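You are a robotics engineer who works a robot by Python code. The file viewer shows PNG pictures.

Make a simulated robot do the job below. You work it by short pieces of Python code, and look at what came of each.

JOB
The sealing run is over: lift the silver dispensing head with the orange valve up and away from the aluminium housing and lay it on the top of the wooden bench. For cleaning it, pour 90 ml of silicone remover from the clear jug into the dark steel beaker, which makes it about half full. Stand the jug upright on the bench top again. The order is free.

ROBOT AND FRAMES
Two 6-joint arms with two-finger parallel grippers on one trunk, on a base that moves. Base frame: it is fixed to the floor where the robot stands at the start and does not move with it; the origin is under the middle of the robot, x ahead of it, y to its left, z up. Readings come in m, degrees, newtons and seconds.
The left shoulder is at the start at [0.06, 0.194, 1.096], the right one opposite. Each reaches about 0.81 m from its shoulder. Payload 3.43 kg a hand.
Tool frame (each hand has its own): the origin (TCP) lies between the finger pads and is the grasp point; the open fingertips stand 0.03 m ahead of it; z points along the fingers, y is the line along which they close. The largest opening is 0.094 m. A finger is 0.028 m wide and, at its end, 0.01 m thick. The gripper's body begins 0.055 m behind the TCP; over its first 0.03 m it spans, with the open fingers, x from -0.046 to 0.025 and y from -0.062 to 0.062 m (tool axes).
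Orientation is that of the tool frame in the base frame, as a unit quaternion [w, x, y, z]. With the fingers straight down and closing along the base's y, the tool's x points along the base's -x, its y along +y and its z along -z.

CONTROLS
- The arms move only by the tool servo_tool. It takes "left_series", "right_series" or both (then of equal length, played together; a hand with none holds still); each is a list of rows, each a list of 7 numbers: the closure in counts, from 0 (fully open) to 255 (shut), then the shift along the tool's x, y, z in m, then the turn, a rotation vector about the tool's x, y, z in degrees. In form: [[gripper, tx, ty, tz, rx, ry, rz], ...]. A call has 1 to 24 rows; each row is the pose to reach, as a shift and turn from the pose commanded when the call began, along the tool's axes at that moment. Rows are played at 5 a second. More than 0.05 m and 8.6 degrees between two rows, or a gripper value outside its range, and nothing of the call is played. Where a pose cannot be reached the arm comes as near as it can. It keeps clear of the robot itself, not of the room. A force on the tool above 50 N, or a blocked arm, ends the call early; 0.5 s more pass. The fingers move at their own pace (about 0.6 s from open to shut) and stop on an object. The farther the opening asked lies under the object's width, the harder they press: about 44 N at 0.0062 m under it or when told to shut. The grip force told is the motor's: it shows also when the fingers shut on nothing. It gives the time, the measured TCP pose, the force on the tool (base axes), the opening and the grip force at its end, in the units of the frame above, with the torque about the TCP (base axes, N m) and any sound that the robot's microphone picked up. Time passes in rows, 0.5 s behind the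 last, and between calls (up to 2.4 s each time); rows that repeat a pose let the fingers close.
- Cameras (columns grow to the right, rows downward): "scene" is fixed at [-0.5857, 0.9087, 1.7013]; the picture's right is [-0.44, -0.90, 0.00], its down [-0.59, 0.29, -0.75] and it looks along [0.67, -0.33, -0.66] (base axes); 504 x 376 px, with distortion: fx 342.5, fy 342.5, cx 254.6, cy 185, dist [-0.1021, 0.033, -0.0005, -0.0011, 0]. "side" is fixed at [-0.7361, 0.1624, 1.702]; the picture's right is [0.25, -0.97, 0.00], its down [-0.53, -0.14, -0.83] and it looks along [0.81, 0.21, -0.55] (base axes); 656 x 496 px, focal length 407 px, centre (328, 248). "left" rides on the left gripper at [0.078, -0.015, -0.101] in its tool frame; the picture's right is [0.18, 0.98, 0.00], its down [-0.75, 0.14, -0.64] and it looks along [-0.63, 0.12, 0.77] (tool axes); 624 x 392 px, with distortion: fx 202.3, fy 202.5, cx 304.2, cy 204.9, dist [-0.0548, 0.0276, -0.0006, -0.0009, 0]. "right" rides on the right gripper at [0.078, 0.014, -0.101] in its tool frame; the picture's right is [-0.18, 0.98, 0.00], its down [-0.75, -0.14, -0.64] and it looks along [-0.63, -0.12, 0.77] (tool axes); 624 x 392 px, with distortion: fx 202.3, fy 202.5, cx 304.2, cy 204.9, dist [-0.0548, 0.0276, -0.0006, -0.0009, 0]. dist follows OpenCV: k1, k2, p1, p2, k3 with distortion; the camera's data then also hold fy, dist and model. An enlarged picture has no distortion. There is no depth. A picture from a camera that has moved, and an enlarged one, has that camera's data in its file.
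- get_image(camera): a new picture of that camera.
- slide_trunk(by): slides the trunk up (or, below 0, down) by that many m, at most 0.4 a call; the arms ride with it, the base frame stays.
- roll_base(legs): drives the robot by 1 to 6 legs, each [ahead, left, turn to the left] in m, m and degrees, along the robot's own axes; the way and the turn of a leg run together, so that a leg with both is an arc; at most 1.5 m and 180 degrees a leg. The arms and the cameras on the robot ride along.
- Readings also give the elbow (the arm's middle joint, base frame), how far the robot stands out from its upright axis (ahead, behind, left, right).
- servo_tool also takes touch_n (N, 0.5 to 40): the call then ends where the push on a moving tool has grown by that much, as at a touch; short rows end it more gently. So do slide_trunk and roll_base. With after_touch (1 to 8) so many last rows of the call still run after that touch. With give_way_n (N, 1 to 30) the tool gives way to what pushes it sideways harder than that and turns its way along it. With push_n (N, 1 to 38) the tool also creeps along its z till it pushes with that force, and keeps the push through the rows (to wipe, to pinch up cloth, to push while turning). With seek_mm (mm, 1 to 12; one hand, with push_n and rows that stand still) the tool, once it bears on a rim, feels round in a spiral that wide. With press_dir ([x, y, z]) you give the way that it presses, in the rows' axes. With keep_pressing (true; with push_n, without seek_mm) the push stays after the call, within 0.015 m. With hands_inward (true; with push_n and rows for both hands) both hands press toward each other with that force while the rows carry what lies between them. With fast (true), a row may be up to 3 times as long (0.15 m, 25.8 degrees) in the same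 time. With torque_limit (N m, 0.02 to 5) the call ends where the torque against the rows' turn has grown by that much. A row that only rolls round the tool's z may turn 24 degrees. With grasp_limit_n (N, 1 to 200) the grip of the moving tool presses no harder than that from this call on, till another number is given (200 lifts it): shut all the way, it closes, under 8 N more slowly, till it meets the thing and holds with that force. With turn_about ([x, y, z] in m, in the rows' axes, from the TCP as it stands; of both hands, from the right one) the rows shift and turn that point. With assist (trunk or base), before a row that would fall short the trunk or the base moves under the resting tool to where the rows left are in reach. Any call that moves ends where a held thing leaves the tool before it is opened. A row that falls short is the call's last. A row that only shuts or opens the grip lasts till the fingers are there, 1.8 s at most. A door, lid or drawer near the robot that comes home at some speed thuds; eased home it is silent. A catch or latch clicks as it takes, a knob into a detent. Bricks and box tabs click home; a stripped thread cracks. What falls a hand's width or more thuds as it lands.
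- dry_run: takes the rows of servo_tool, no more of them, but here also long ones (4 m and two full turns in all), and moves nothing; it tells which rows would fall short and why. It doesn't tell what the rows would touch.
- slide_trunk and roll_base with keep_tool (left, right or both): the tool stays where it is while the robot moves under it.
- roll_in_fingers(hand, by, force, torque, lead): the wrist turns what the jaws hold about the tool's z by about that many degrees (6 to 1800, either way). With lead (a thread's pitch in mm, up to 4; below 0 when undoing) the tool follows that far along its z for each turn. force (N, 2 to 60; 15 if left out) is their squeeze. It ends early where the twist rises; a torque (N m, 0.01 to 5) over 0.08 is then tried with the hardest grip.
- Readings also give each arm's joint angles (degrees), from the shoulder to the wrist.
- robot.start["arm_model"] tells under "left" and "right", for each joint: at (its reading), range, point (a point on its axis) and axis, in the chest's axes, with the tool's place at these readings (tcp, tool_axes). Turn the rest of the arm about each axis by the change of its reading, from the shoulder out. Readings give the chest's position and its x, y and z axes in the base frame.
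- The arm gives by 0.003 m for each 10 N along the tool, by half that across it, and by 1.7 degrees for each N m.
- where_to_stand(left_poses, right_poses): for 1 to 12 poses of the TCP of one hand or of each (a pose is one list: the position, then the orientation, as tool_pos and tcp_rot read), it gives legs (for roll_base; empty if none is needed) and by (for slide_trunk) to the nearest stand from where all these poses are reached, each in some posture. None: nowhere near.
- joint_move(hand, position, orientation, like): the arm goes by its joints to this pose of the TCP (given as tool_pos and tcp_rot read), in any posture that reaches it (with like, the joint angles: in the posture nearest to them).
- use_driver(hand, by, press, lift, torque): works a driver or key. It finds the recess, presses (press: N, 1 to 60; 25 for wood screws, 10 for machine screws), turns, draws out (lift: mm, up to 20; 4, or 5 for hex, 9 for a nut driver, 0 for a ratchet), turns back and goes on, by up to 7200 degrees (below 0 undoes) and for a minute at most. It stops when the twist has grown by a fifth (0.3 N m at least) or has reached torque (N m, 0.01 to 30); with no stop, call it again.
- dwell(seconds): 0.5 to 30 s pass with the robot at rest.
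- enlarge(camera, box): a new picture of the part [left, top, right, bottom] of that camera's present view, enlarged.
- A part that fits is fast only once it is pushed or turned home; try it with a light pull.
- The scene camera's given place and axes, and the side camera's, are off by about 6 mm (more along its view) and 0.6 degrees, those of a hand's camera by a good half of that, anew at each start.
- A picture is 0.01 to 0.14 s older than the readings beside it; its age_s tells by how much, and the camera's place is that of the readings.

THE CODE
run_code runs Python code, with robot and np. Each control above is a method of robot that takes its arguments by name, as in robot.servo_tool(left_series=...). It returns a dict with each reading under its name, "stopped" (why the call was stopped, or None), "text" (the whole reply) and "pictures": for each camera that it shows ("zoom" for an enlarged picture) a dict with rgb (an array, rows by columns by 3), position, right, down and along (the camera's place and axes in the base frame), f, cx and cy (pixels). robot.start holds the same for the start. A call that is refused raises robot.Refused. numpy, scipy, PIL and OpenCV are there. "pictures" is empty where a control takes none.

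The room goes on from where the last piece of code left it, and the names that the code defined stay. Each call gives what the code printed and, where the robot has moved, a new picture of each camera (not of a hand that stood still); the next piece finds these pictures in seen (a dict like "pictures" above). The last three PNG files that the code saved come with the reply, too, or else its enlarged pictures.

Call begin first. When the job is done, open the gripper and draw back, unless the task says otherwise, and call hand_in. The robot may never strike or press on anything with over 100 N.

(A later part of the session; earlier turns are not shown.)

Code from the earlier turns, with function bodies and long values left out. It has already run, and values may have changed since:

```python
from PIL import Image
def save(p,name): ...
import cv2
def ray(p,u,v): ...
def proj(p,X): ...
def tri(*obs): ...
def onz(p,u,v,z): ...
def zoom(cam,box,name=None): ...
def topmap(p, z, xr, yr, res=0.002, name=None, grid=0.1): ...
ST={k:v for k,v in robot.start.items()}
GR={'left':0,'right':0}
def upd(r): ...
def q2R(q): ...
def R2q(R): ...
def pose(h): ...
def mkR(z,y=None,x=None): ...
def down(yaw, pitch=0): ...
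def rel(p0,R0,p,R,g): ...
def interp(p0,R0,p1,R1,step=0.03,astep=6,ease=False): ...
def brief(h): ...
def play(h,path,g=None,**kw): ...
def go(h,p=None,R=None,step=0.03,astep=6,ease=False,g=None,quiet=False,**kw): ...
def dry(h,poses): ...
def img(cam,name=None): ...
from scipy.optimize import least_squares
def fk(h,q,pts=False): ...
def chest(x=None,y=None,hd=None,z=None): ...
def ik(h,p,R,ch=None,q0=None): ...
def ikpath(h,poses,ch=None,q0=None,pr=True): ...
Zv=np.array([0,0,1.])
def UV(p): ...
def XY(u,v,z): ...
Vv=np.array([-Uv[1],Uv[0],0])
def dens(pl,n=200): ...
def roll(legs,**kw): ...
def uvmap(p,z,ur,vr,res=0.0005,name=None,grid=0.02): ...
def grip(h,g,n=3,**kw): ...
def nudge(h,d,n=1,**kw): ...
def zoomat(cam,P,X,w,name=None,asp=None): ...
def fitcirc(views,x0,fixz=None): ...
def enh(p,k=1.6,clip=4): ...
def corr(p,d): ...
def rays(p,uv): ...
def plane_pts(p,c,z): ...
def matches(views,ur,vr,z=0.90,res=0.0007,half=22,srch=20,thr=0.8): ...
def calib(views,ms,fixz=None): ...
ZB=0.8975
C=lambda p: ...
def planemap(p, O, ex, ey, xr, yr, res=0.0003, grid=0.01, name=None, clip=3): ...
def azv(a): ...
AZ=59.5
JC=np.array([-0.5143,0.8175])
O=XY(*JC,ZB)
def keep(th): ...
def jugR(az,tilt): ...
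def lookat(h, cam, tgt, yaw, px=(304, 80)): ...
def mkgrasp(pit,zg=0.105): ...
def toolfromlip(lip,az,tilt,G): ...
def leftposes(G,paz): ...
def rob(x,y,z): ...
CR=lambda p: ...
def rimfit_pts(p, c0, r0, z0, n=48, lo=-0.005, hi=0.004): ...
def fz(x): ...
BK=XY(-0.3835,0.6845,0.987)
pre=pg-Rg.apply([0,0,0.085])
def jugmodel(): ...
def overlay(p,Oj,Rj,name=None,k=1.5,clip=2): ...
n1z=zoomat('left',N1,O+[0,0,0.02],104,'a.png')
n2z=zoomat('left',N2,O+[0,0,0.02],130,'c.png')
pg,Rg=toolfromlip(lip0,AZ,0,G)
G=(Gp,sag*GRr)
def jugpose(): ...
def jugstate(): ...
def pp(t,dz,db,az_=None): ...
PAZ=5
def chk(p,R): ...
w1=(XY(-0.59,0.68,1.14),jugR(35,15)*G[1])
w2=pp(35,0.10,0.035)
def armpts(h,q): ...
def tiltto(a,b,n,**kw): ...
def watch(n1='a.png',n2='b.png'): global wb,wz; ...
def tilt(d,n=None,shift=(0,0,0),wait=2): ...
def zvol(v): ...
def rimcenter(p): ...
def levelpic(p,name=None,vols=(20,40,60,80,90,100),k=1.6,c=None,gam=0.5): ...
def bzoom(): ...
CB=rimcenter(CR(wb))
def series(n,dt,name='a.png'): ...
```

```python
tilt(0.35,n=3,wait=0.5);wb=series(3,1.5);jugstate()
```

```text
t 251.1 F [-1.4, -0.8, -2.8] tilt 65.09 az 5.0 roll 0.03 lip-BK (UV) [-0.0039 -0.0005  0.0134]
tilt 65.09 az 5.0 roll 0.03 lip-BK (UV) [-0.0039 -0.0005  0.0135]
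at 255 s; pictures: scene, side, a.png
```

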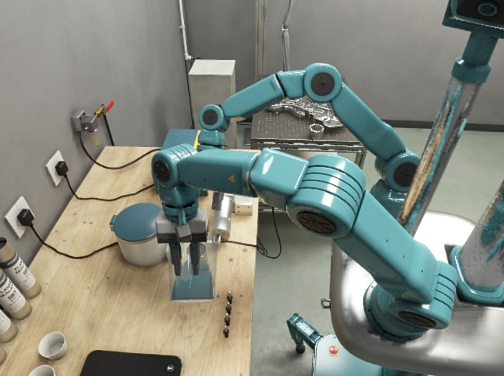

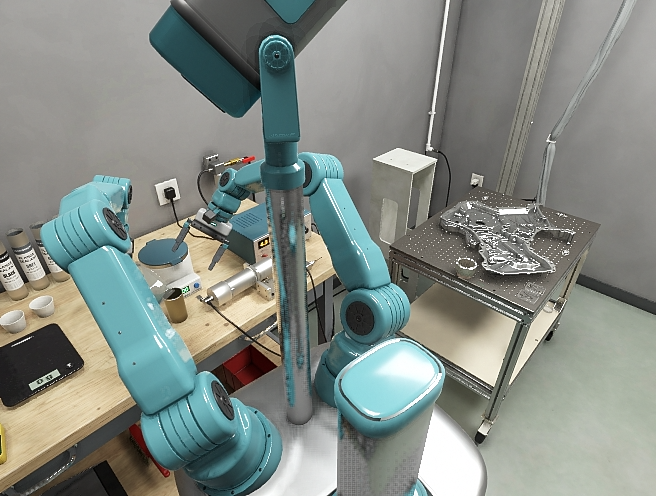

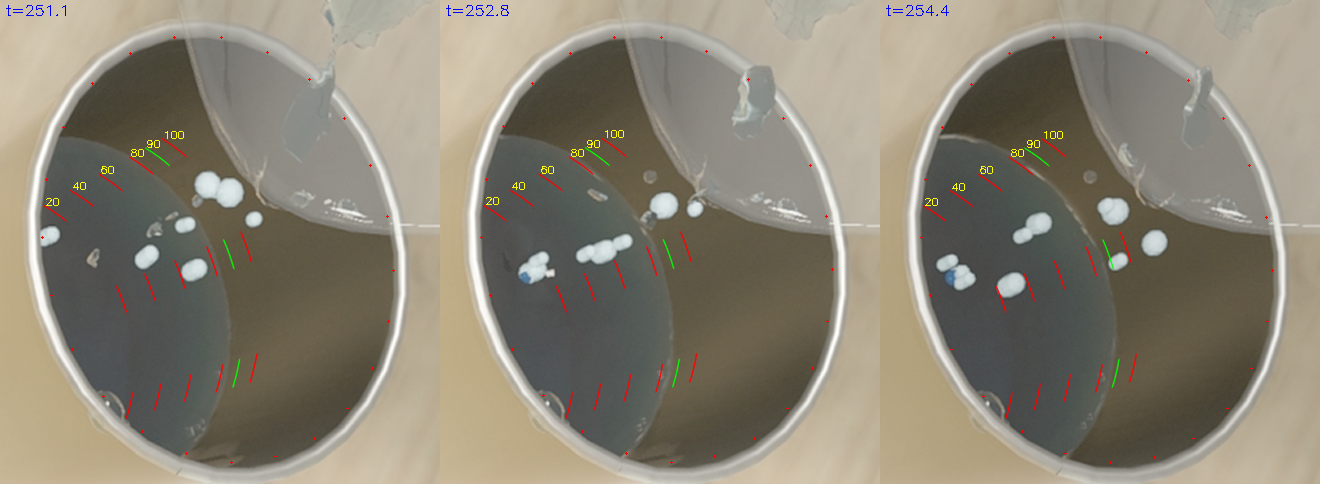

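```python
tilt(0.25,n=2,wait=2.5)
tilt(-7,n=7,shift=[0,0,0.004],wait=4)
wb=bzoom();CB=rimcenter(CR(wb));print(CB);levelpic(CR(wb),'b.png',c=CB);watch('a.png',None)
```

```text
t 260.4 F [0.3, 0.0, -3.5] tilt 65.57 az 5.0 roll 0.05 lip-BK (UV) [-0.005  -0.      0.0148]
t 266.4 F [-0.2, 0.3, -2.3] tilt 58.83 az 4.9 roll -0.02 lip-BK (UV) [-0.005  -0.0001  0.0192]
[-0.3846  0.6847]
at 266 s; pictures: scene, left, side, b.png, a.png
```

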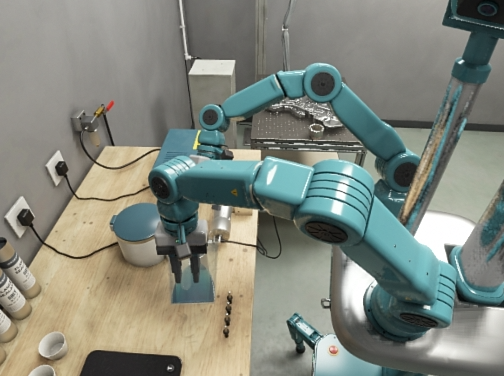

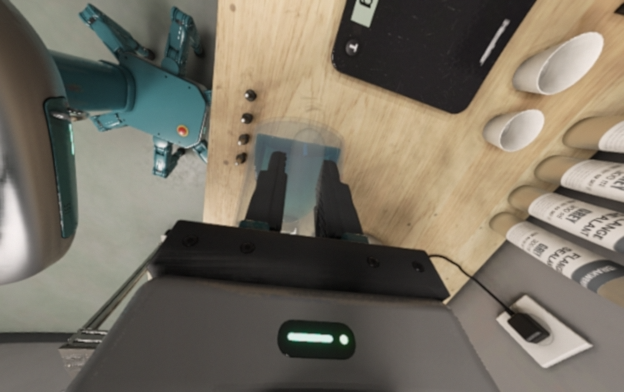

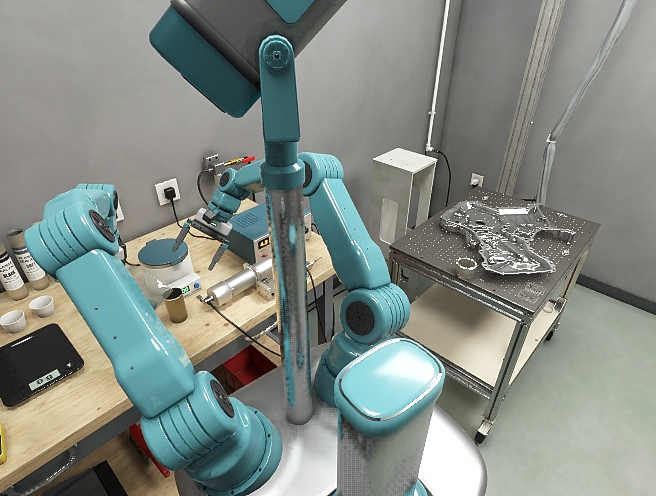

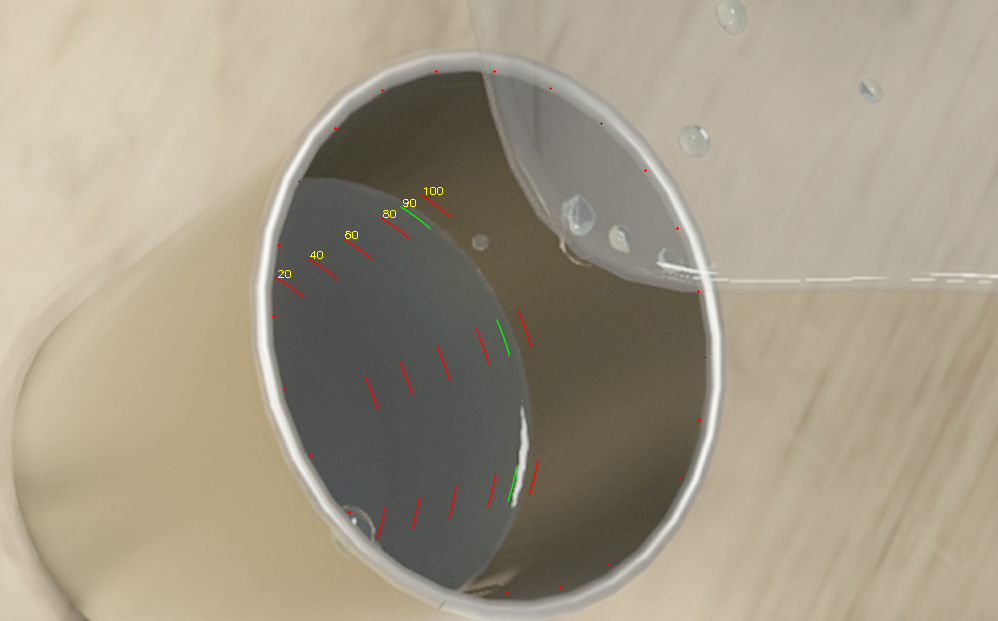

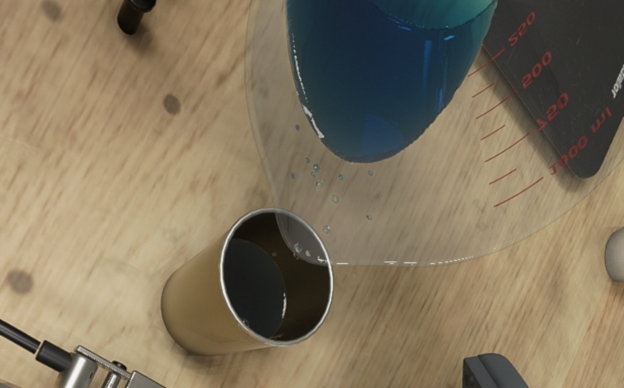

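```python
tiltto((58.7,0.019,0.005),(48,0.05,0.012),10)
go('right',XY(-0.2,0.57,1.30),down(40,15),step=0.03,ease=True)
tiltto((48,0.05,0.012),(35,0.10,0.035),12)
Rup=jugR(AZ,0)*G[1];pup=O+jugR(AZ,0).apply(G[0])
pth=interp(*w2,*w1,0.02,4,True)+interp(*w1,pup+[0,0,0.155],Rup,0.02,4,True)
ikpath('left',pth[::4]+[pth[-1]])
play('left',pth);brief('left');jugstate()
nb=zoom('left',[220,90,380,200],'b.png')
```

```text
["left joints allow a turn about the tool's z of: [100.0, -230.0]"]
["right joints allow a turn about the tool's z of: [130.0, -210.0]"]
right t 272.1 pos [0.0918 0.5972 1.2985] z [ 0.2    0.171 -0.965] y [-0.639  0.77   0.004] F [0.5, 0.2, 0.4] T [0.0, 0.03, 0.03] open 0.094 gf 0.0 J [-28.0, 17.8, 0.0, 75.0, -27.3, 84.8, 40.0] stop None
["left joints allow a turn about the tool's z of: [90.0, -250.0]"]
[-0.209  0.866  1.128] [  6.  24.   0.  85.  -9.  67. -79.] 0.0
[-0.207  0.869  1.132] [  8.  22.   0.  87.  -3.  62. -75.] 0.0
[-0.204  0.874  1.137] [ 11.  18.   0.  93.   5.  54. -70.] 0.0
[-0.202  0.877  1.14 ] [ 12.  16.   0.  97.  10.  47. -68.] 0.0
[-0.193  0.884  1.138] [ 12.  16.   0.  99.  13.  41. -66.] 0.0
[-0.167  0.902  1.132] [ 10.  17.   0. 103.  20.  25. -61.] 0.0
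[-0.152  0.913  1.129] [  9.  18.   0. 106.  26.  15. -61.] 0.0
[-0.152  0.913  1.129] [  9.  18.   0. 106.  26.  15. -61.] 0.0
["left joints allow a turn about the tool's z of: [110.0, -230.0]"]
["left joints allow a turn about the tool's z of: [110.0, -230.0]"]
left t 281.5 pos [-0.1526  0.9133  1.1285] z [ 0.618  0.391 -0.682] y [-0.528  0.849  0.008] F [0.2, 0.7, -3.4] T [-0.16, 0.23, 0.02] open 0.0257 gf 42.4 J [9.1, 18.1, 0.0, 106.1, 27.2, 14.4, -61.9] stop None
tilt -0.06 az 59.7 roll 0.07 lip-BK (UV) [-0.0963  0.1935  0.2075]
at 281 s; pictures: scene, right, left, side, b.png
```

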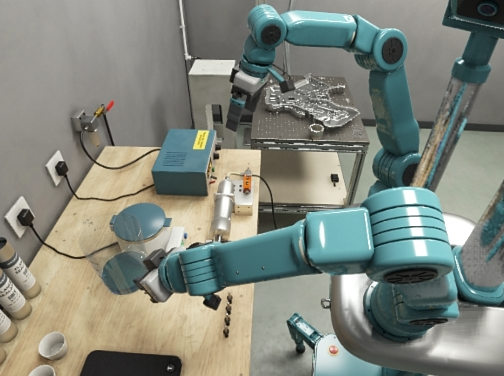

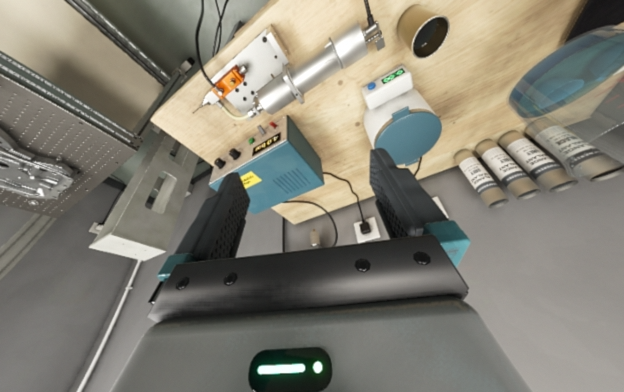

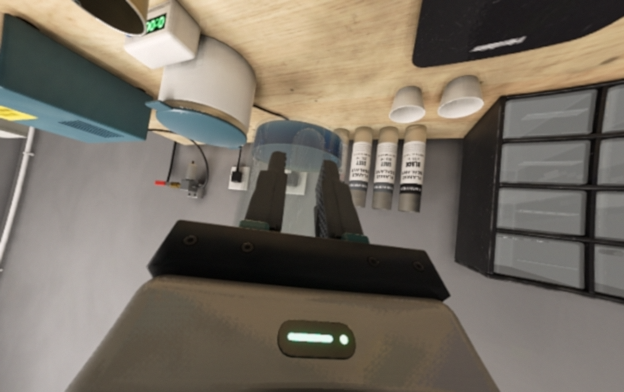

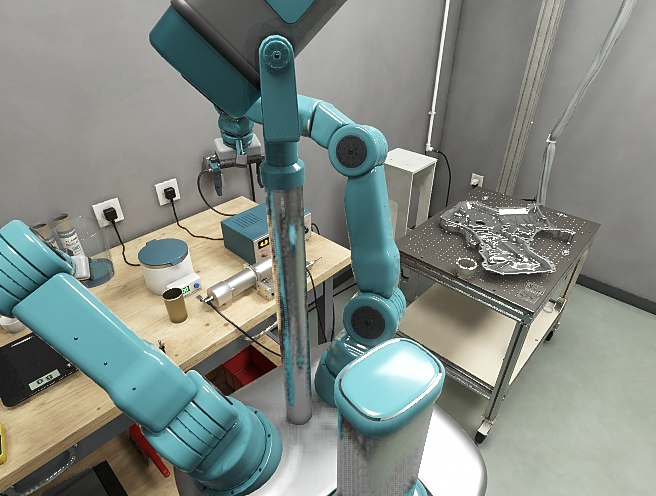

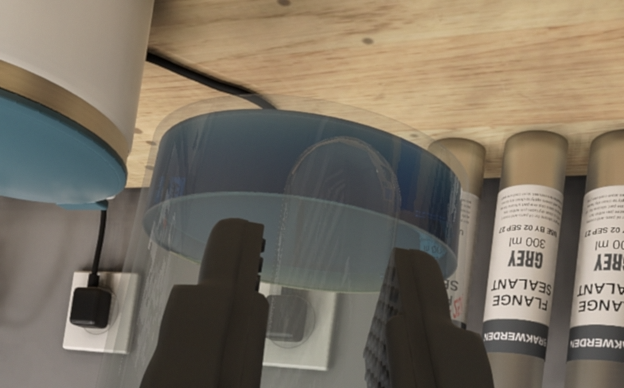

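```python
r=upd(robot.slide_trunk(by=-0.14,touch_n=10));print(r['stopped'],ST['chest position']);brief('left');jugstate()
print('bottom above bench',jugpose()[0][2]-ZB)
nudge('left',[0,0,-0.008],n=4);upd(robot.dwell(seconds=0.6));brief('left')
for i in range(9):
    nudge('left',[0,0,-0.0015]);upd(robot.dwell(seconds=0.8))
    print(round(jugpose()[0][2]-ZB,4),ST['left_ft_force'],ST['left_ft_torque'])
    if ST['left_ft_force'][2]>0 or (ST['left_ft_force'][2]>-1.0 and ST['left_ft_torque'][1]<0.02): break
nb=zoom('left',[220,90,380,200],'b.png')
```

```text
None [-0.3026, 0.2971, 0.9975]
left t 290.7 pos [-0.1534  0.9131  0.9891] z [ 0.62   0.389 -0.681] y [-0.527  0.85   0.006] F [-0.5, -0.3, -3.0] T [-0.17, 0.24, 0.01] open 0.0257 gf 42.6 J [9.3, 18.3, 0.0, 106.2, 28.2, 14.1, -63.0] stop None
tilt -0.13 az 59.6 roll -0.06 lip-BK (UV) [-0.097   0.1929  0.0683]
bottom above bench 0.0156137706740761
left t 292.4 pos [-0.1529  0.9134  0.9791] z [ 0.618  0.391 -0.682] y [-0.528  0.849  0.008] F [0.2, 0.1, -2.7] T [-0.14, 0.25, -0.01] open 0.0257 gf 42.6 J [9.8, 19.0, 0.0, 107.1, 32.6, 13.0, -67.8] stop None
0.0053 [-0.8, 0.0, -3.0] [-0.15, 0.24, 0.02]
0.0038 [-0.4, 0.6, -3.1] [-0.19, 0.23, 0.0]
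0.0024 [0.8, 0.6, -3.0] [-0.16, 0.22, 0.01]
0.0026 [-0.7, 0.7, -1.6] [-0.06, 0.04, 0.0]
0.0023 [0.1, -0.2, -1.1] [-0.03, -0.01, 0.02]
0.002 [-1.5, -0.9, 0.7] [-0.01, -0.21, 0.0]
at 300 s; pictures: scene, right, left, side, b.png
```

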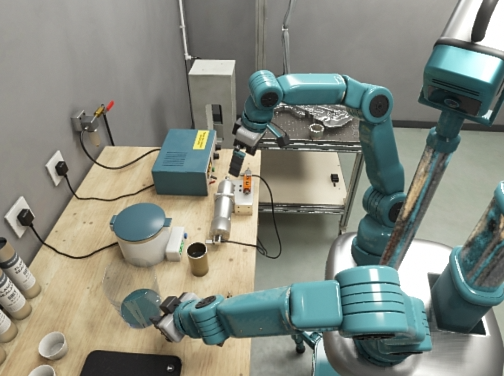

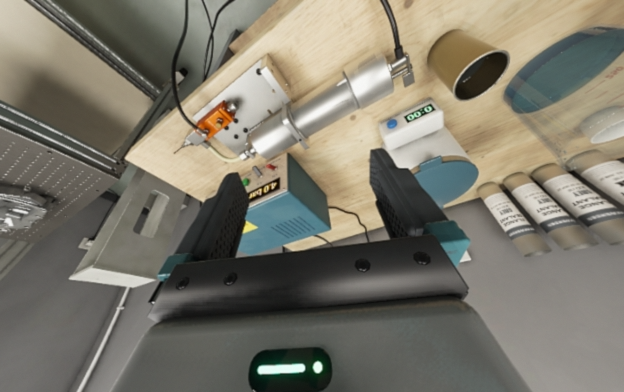

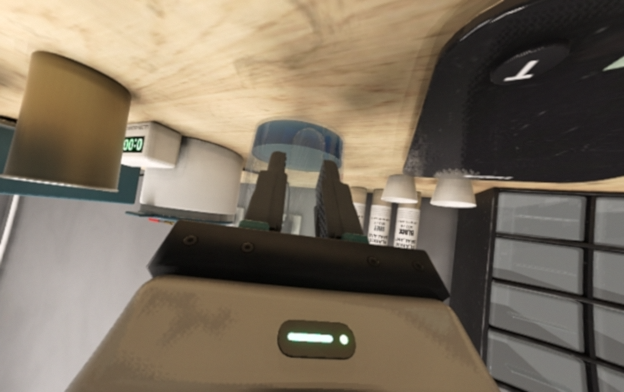

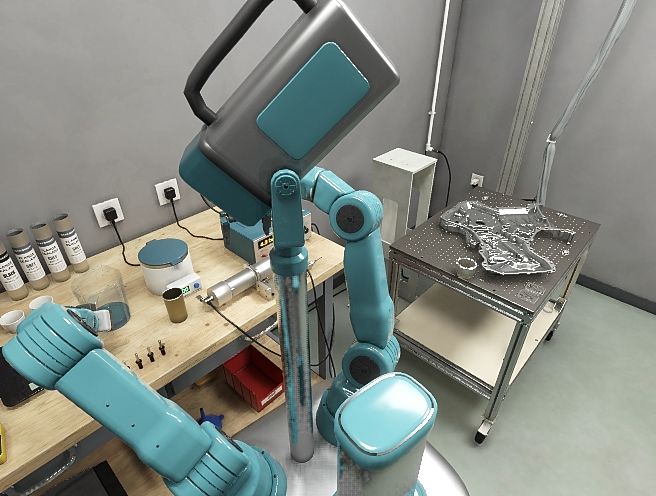

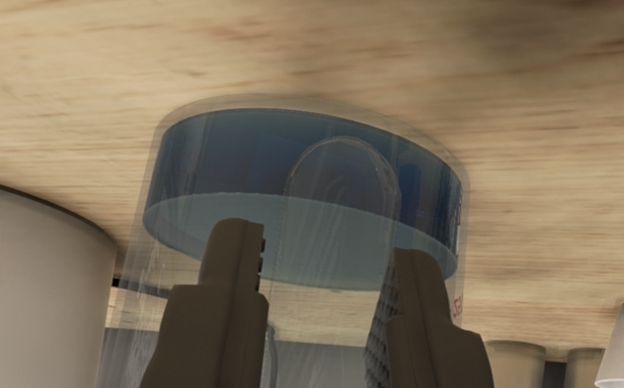

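```python
r=upd(robot.servo_tool(left_series=[[g,0,0,0,0,0,0] for g in (200,190,185,180,170,150,110,110)]));GR['left']=110;brief('left')
p,R=pose('left')
go('left',p-R.apply([0,0,0.07]),R,step=0.01)
go('left',pre,Rg,step=0.015,g=0);upd(robot.dwell(seconds=3))
E1=img('left');e1z=zoomat('left',E1,O+[0,0,0.02],104)
A=azv(AZ);Bv=np.cross(A,Zv)
ims=[planemap(C(p),O-0.0495*A,Bv,Zv,(-0.04,0.02),(-0.008,0.045),res=0.0001,grid=0.005,clip=0) for p in (n1z,e1z)]
Image.fromarray(np.hstack(ims)).save('a.png');save(e1z,'b.png')
```

```text
left t 303.4 pos [-0.1535  0.9118  0.9739] z [ 0.633  0.393 -0.667] y [-0.527  0.85   0.001] F [0.4, 0.3, 0.3] T [0.01, 0.0, 0.02] open 0.054 gf 0.1 J [10.3, 19.4, 0.0, 108.1, 42.5, 12.1, -77.9] stop None
["left joints allow a turn about the tool's z of: [110.0, -230.0]"]
left t 306.2 pos [-0.1975  0.8863  1.0181] z [ 0.62   0.389 -0.681] y [-0.525  0.851  0.007] F [0.3, 0.5, 0.1] T [-0.01, 0.04, -0.02] open 0.054 gf 0.1 J [11.9, 8.1, 0.0, 112.9, 27.5, 18.4, -63.7] stop None
["left joints allow a turn about the tool's z of: [120.0, -220.0]"]
left t 307.6 pos [-0.2022  0.8836  1.0643] z [ 0.608  0.364 -0.706] y [-0.518  0.856 -0.005] F [-0.4, -0.1, -0.3] T [0.0, 0.0, -0.03] open 0.0938 gf 0.0 J [9.5, 4.6, 0.0, 106.9, 13.3, 28.3, -47.6] stop None
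at 311 s; pictures: scene, left, side, a.png, b.png
```

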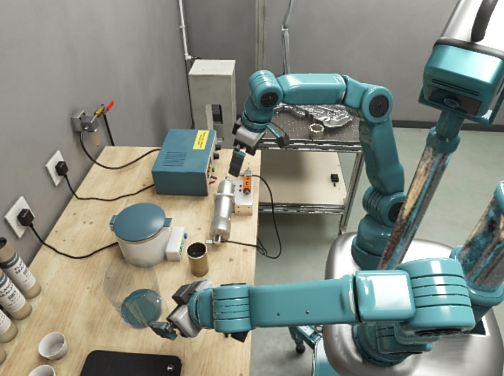

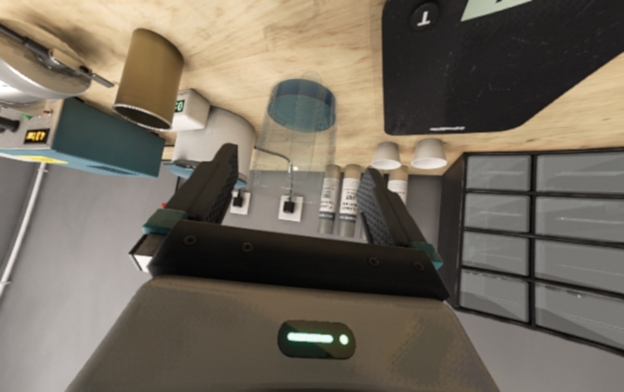

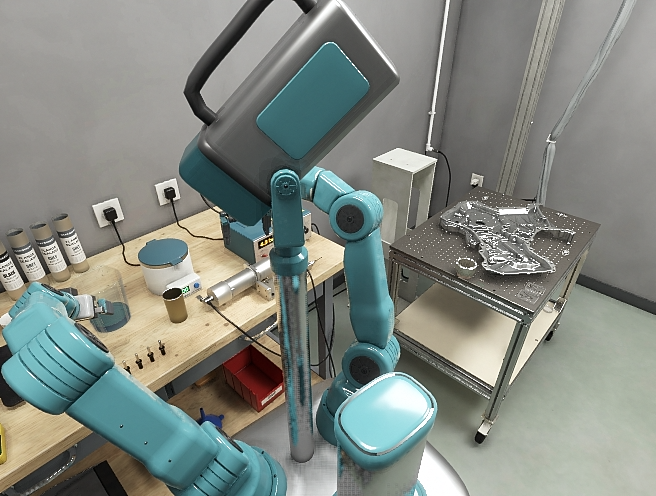

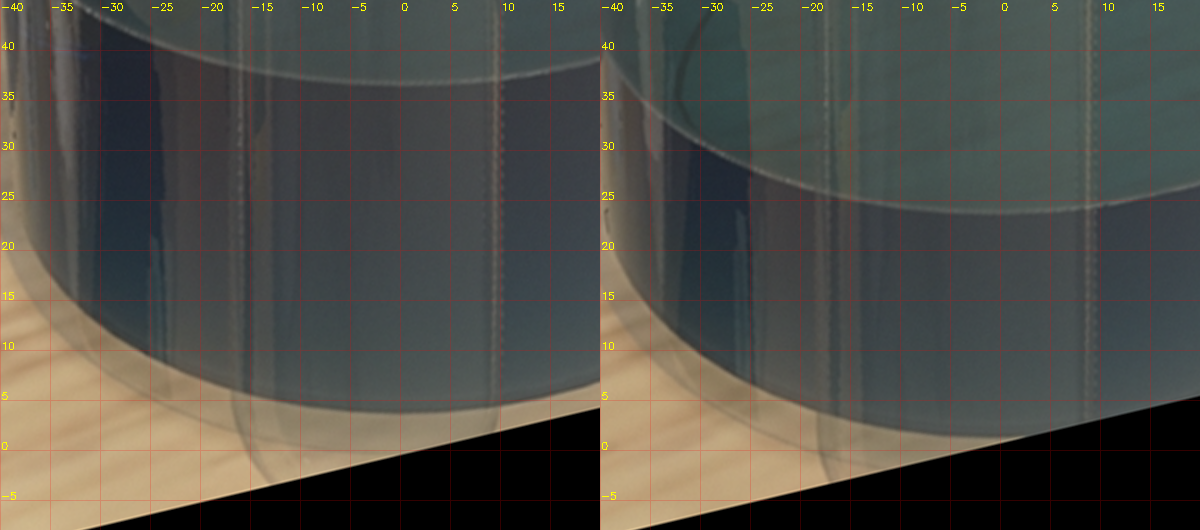

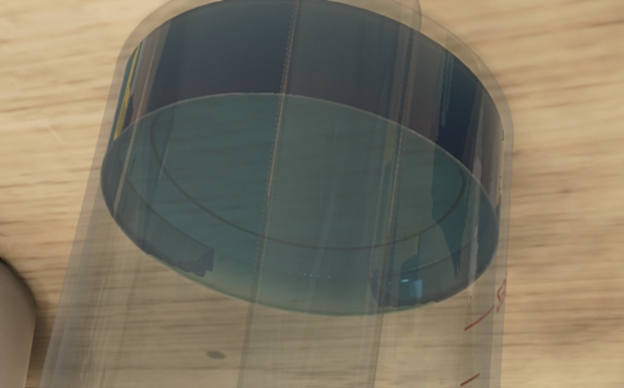

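```python
e1w=zoom('left',[248,66,356,140])
def edgefit(p,c,z,r,angs,mode,w=0.003):
    g=cv2.GaussianBlur(p['rgb'].astype('f4').mean(2),(0,0),0.9);pts=[]
    for a in angs:
        dz=np.linspace(-w,w,121);uv=proj(p,XY(c[0],c[1],z)+r*azv(AZ+a)+dz[:,None]*Zv)
        if uv.min()<1 or uv[:,0].max()>g.shape[1]-2 or uv[:,1].max()>g.shape[0]-2: continue
        s=cv2.remap(g,uv[:,0].astype('f4')[None],uv[:,1].astype('f4')[None],cv2.INTER_LINEAR)[0]
        d=np.gradient(s)
        i=np.argmax(s-cv2.GaussianBlur(s[None],(0,0),10)[0]) if mode=='line' else (np.argmin(d) if mode=='dn' else np.argmax(d))
        pts.append(uv[i])
    return pts
def fitj(p,c,zl):
    for it in range(2):
        bot=edgefit(p,c,0.901,0.0485,range(115,250,5),'dn')
        top=edgefit(p,c,zl,0.0485+0.068*(zl-0.901),range(115,250,5),'line')
        far=edgefit(p,c,zl,0.0485+0.068*(zl-0.901),range(-60,65,5),'up')
        def f(x):
            r=[np.hypot(*(UV(onz(p,u,v,0.901))[:2]-x[:2]))-x[3] for u,v in bot]
            r+=[np.hypot(*(UV(onz(p,u,v,x[2]))[:2]-x[:2]))-x[4] for u,v in top+far]
            return np.array(r)*1000
        s=least_squares(f,[*c,zl,0.0485,0.05],loss='cauchy',f_scale=0.3,x_scale=0.001);c=s.x[:2];zl=s.x[2]
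    x=s.x;h=x[2]-0.901;V=np.pi*h*(x[3]**2+x[3]*x[4]+x[4]**2)/3*1e6
    print(x,'h',round(h*1000,2),'V',round(V,1),'med res',np.median(abs(s.fun)).round(2));return x
x0=fitj(C(n1z),JC,0.9335);x1=fitj(C(e1w),JC+[-0.003,-0.002],0.9235)
x2=fitj(C(n2z),JC,0.9335)
save(e1w,'a.png')
```

```text
[-0.5149  0.8164  0.9357  0.0479  0.0505] h 34.67 V 263.7 med res 0.15
[-0.5171  0.8138  0.9245  0.048   0.0496] h 23.46 V 175.3 med res 0.09
[-0.5154  0.8152  0.9354  0.0479  0.0504] h 34.38 V 261.2 med res 0.2
at 311 s; pictures: a.png
```

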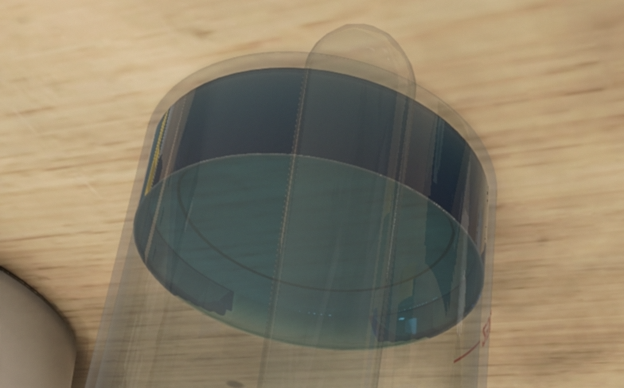

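```python
r=upd(robot.slide_trunk(by=0.10))
go('left',XY(-0.50,0.62,1.20),down(50,15),step=0.025,ease=True)
F1=img('left');zoomat('left',F1,BK+[0,0,-0.05],200,'a.png')
F2=img('right');zoomat('right',F2,XY(-0.12,0.62,0.93),260,'b.png')
go('left',XY(-0.60,0.50,1.25),down(55,10),step=0.03,quiet=True)
go('right',XY(-0.08,0.46,1.26),down(50,5),step=0.03,quiet=True)
zoom('scene',[80,60,380,350],'c.png');
```

```text
["left joints allow a turn about the tool's z of: [190.0, -150.0]"]
left t 314.6 pos [-0.1489  0.7828  1.2004] z [ 0.166  0.202 -0.965] y [-0.767  0.642  0.003] F [-0.1, 0.0, -0.5] T [0.03, -0.03, -0.02] open 0.0938 gf 0.1 J [-18.4, 12.6, 0.0, 90.2, -24.3, 70.1, 20.2] stop None
["left joints allow a turn about the tool's z of: [190.0, -150.0]"]
["right joints allow a turn about the tool's z of: [160.0, -180.0]"]
at 319 s; pictures: scene, right, left, side, a.png, b.png, c.png
```

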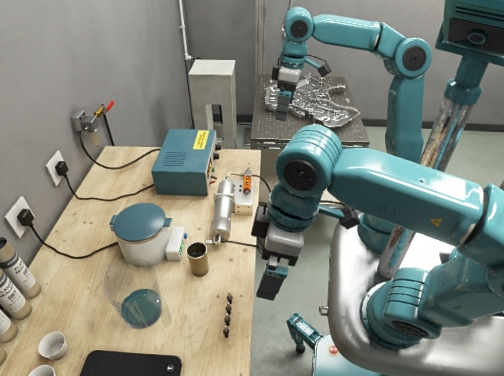

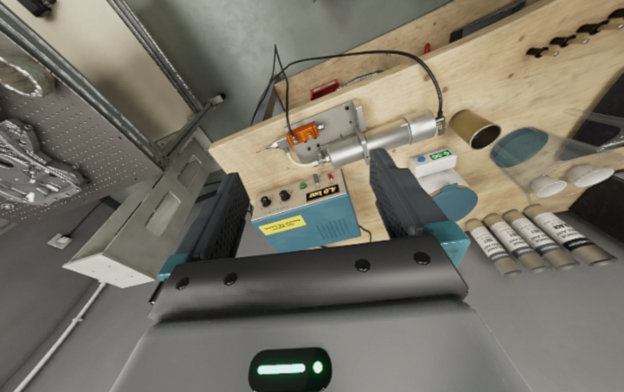

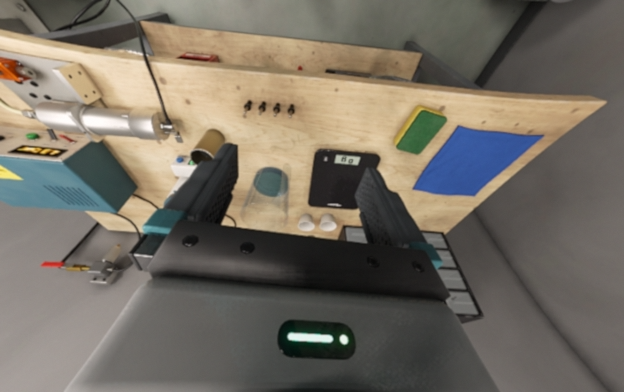

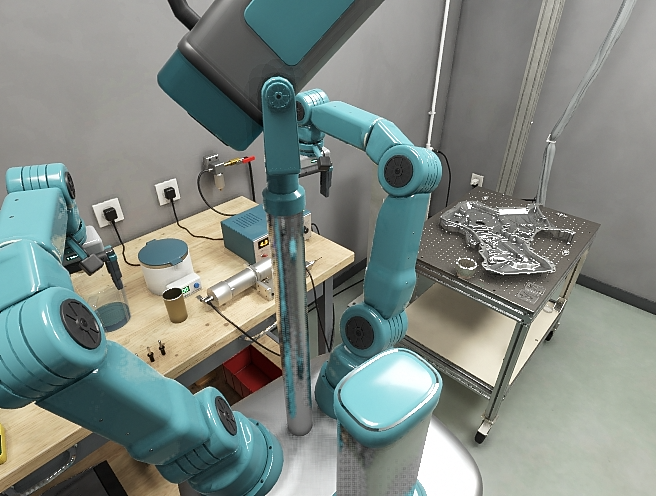

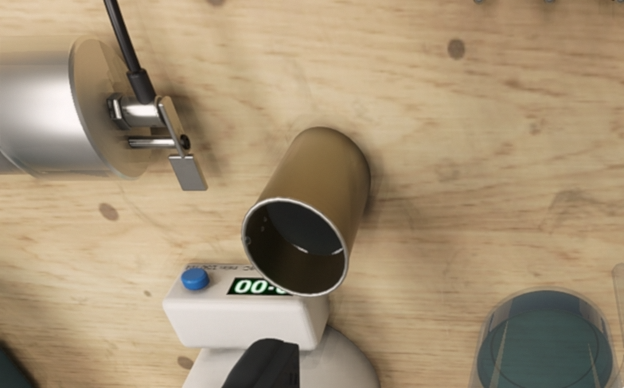

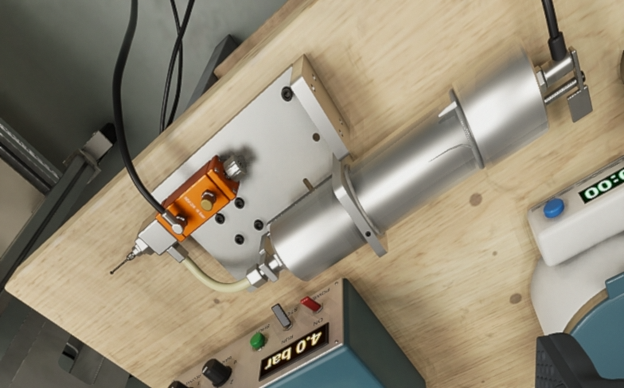

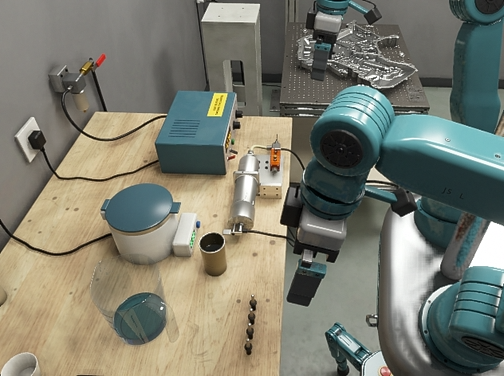

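Request:
hand_in()

```text
Handed in.
```

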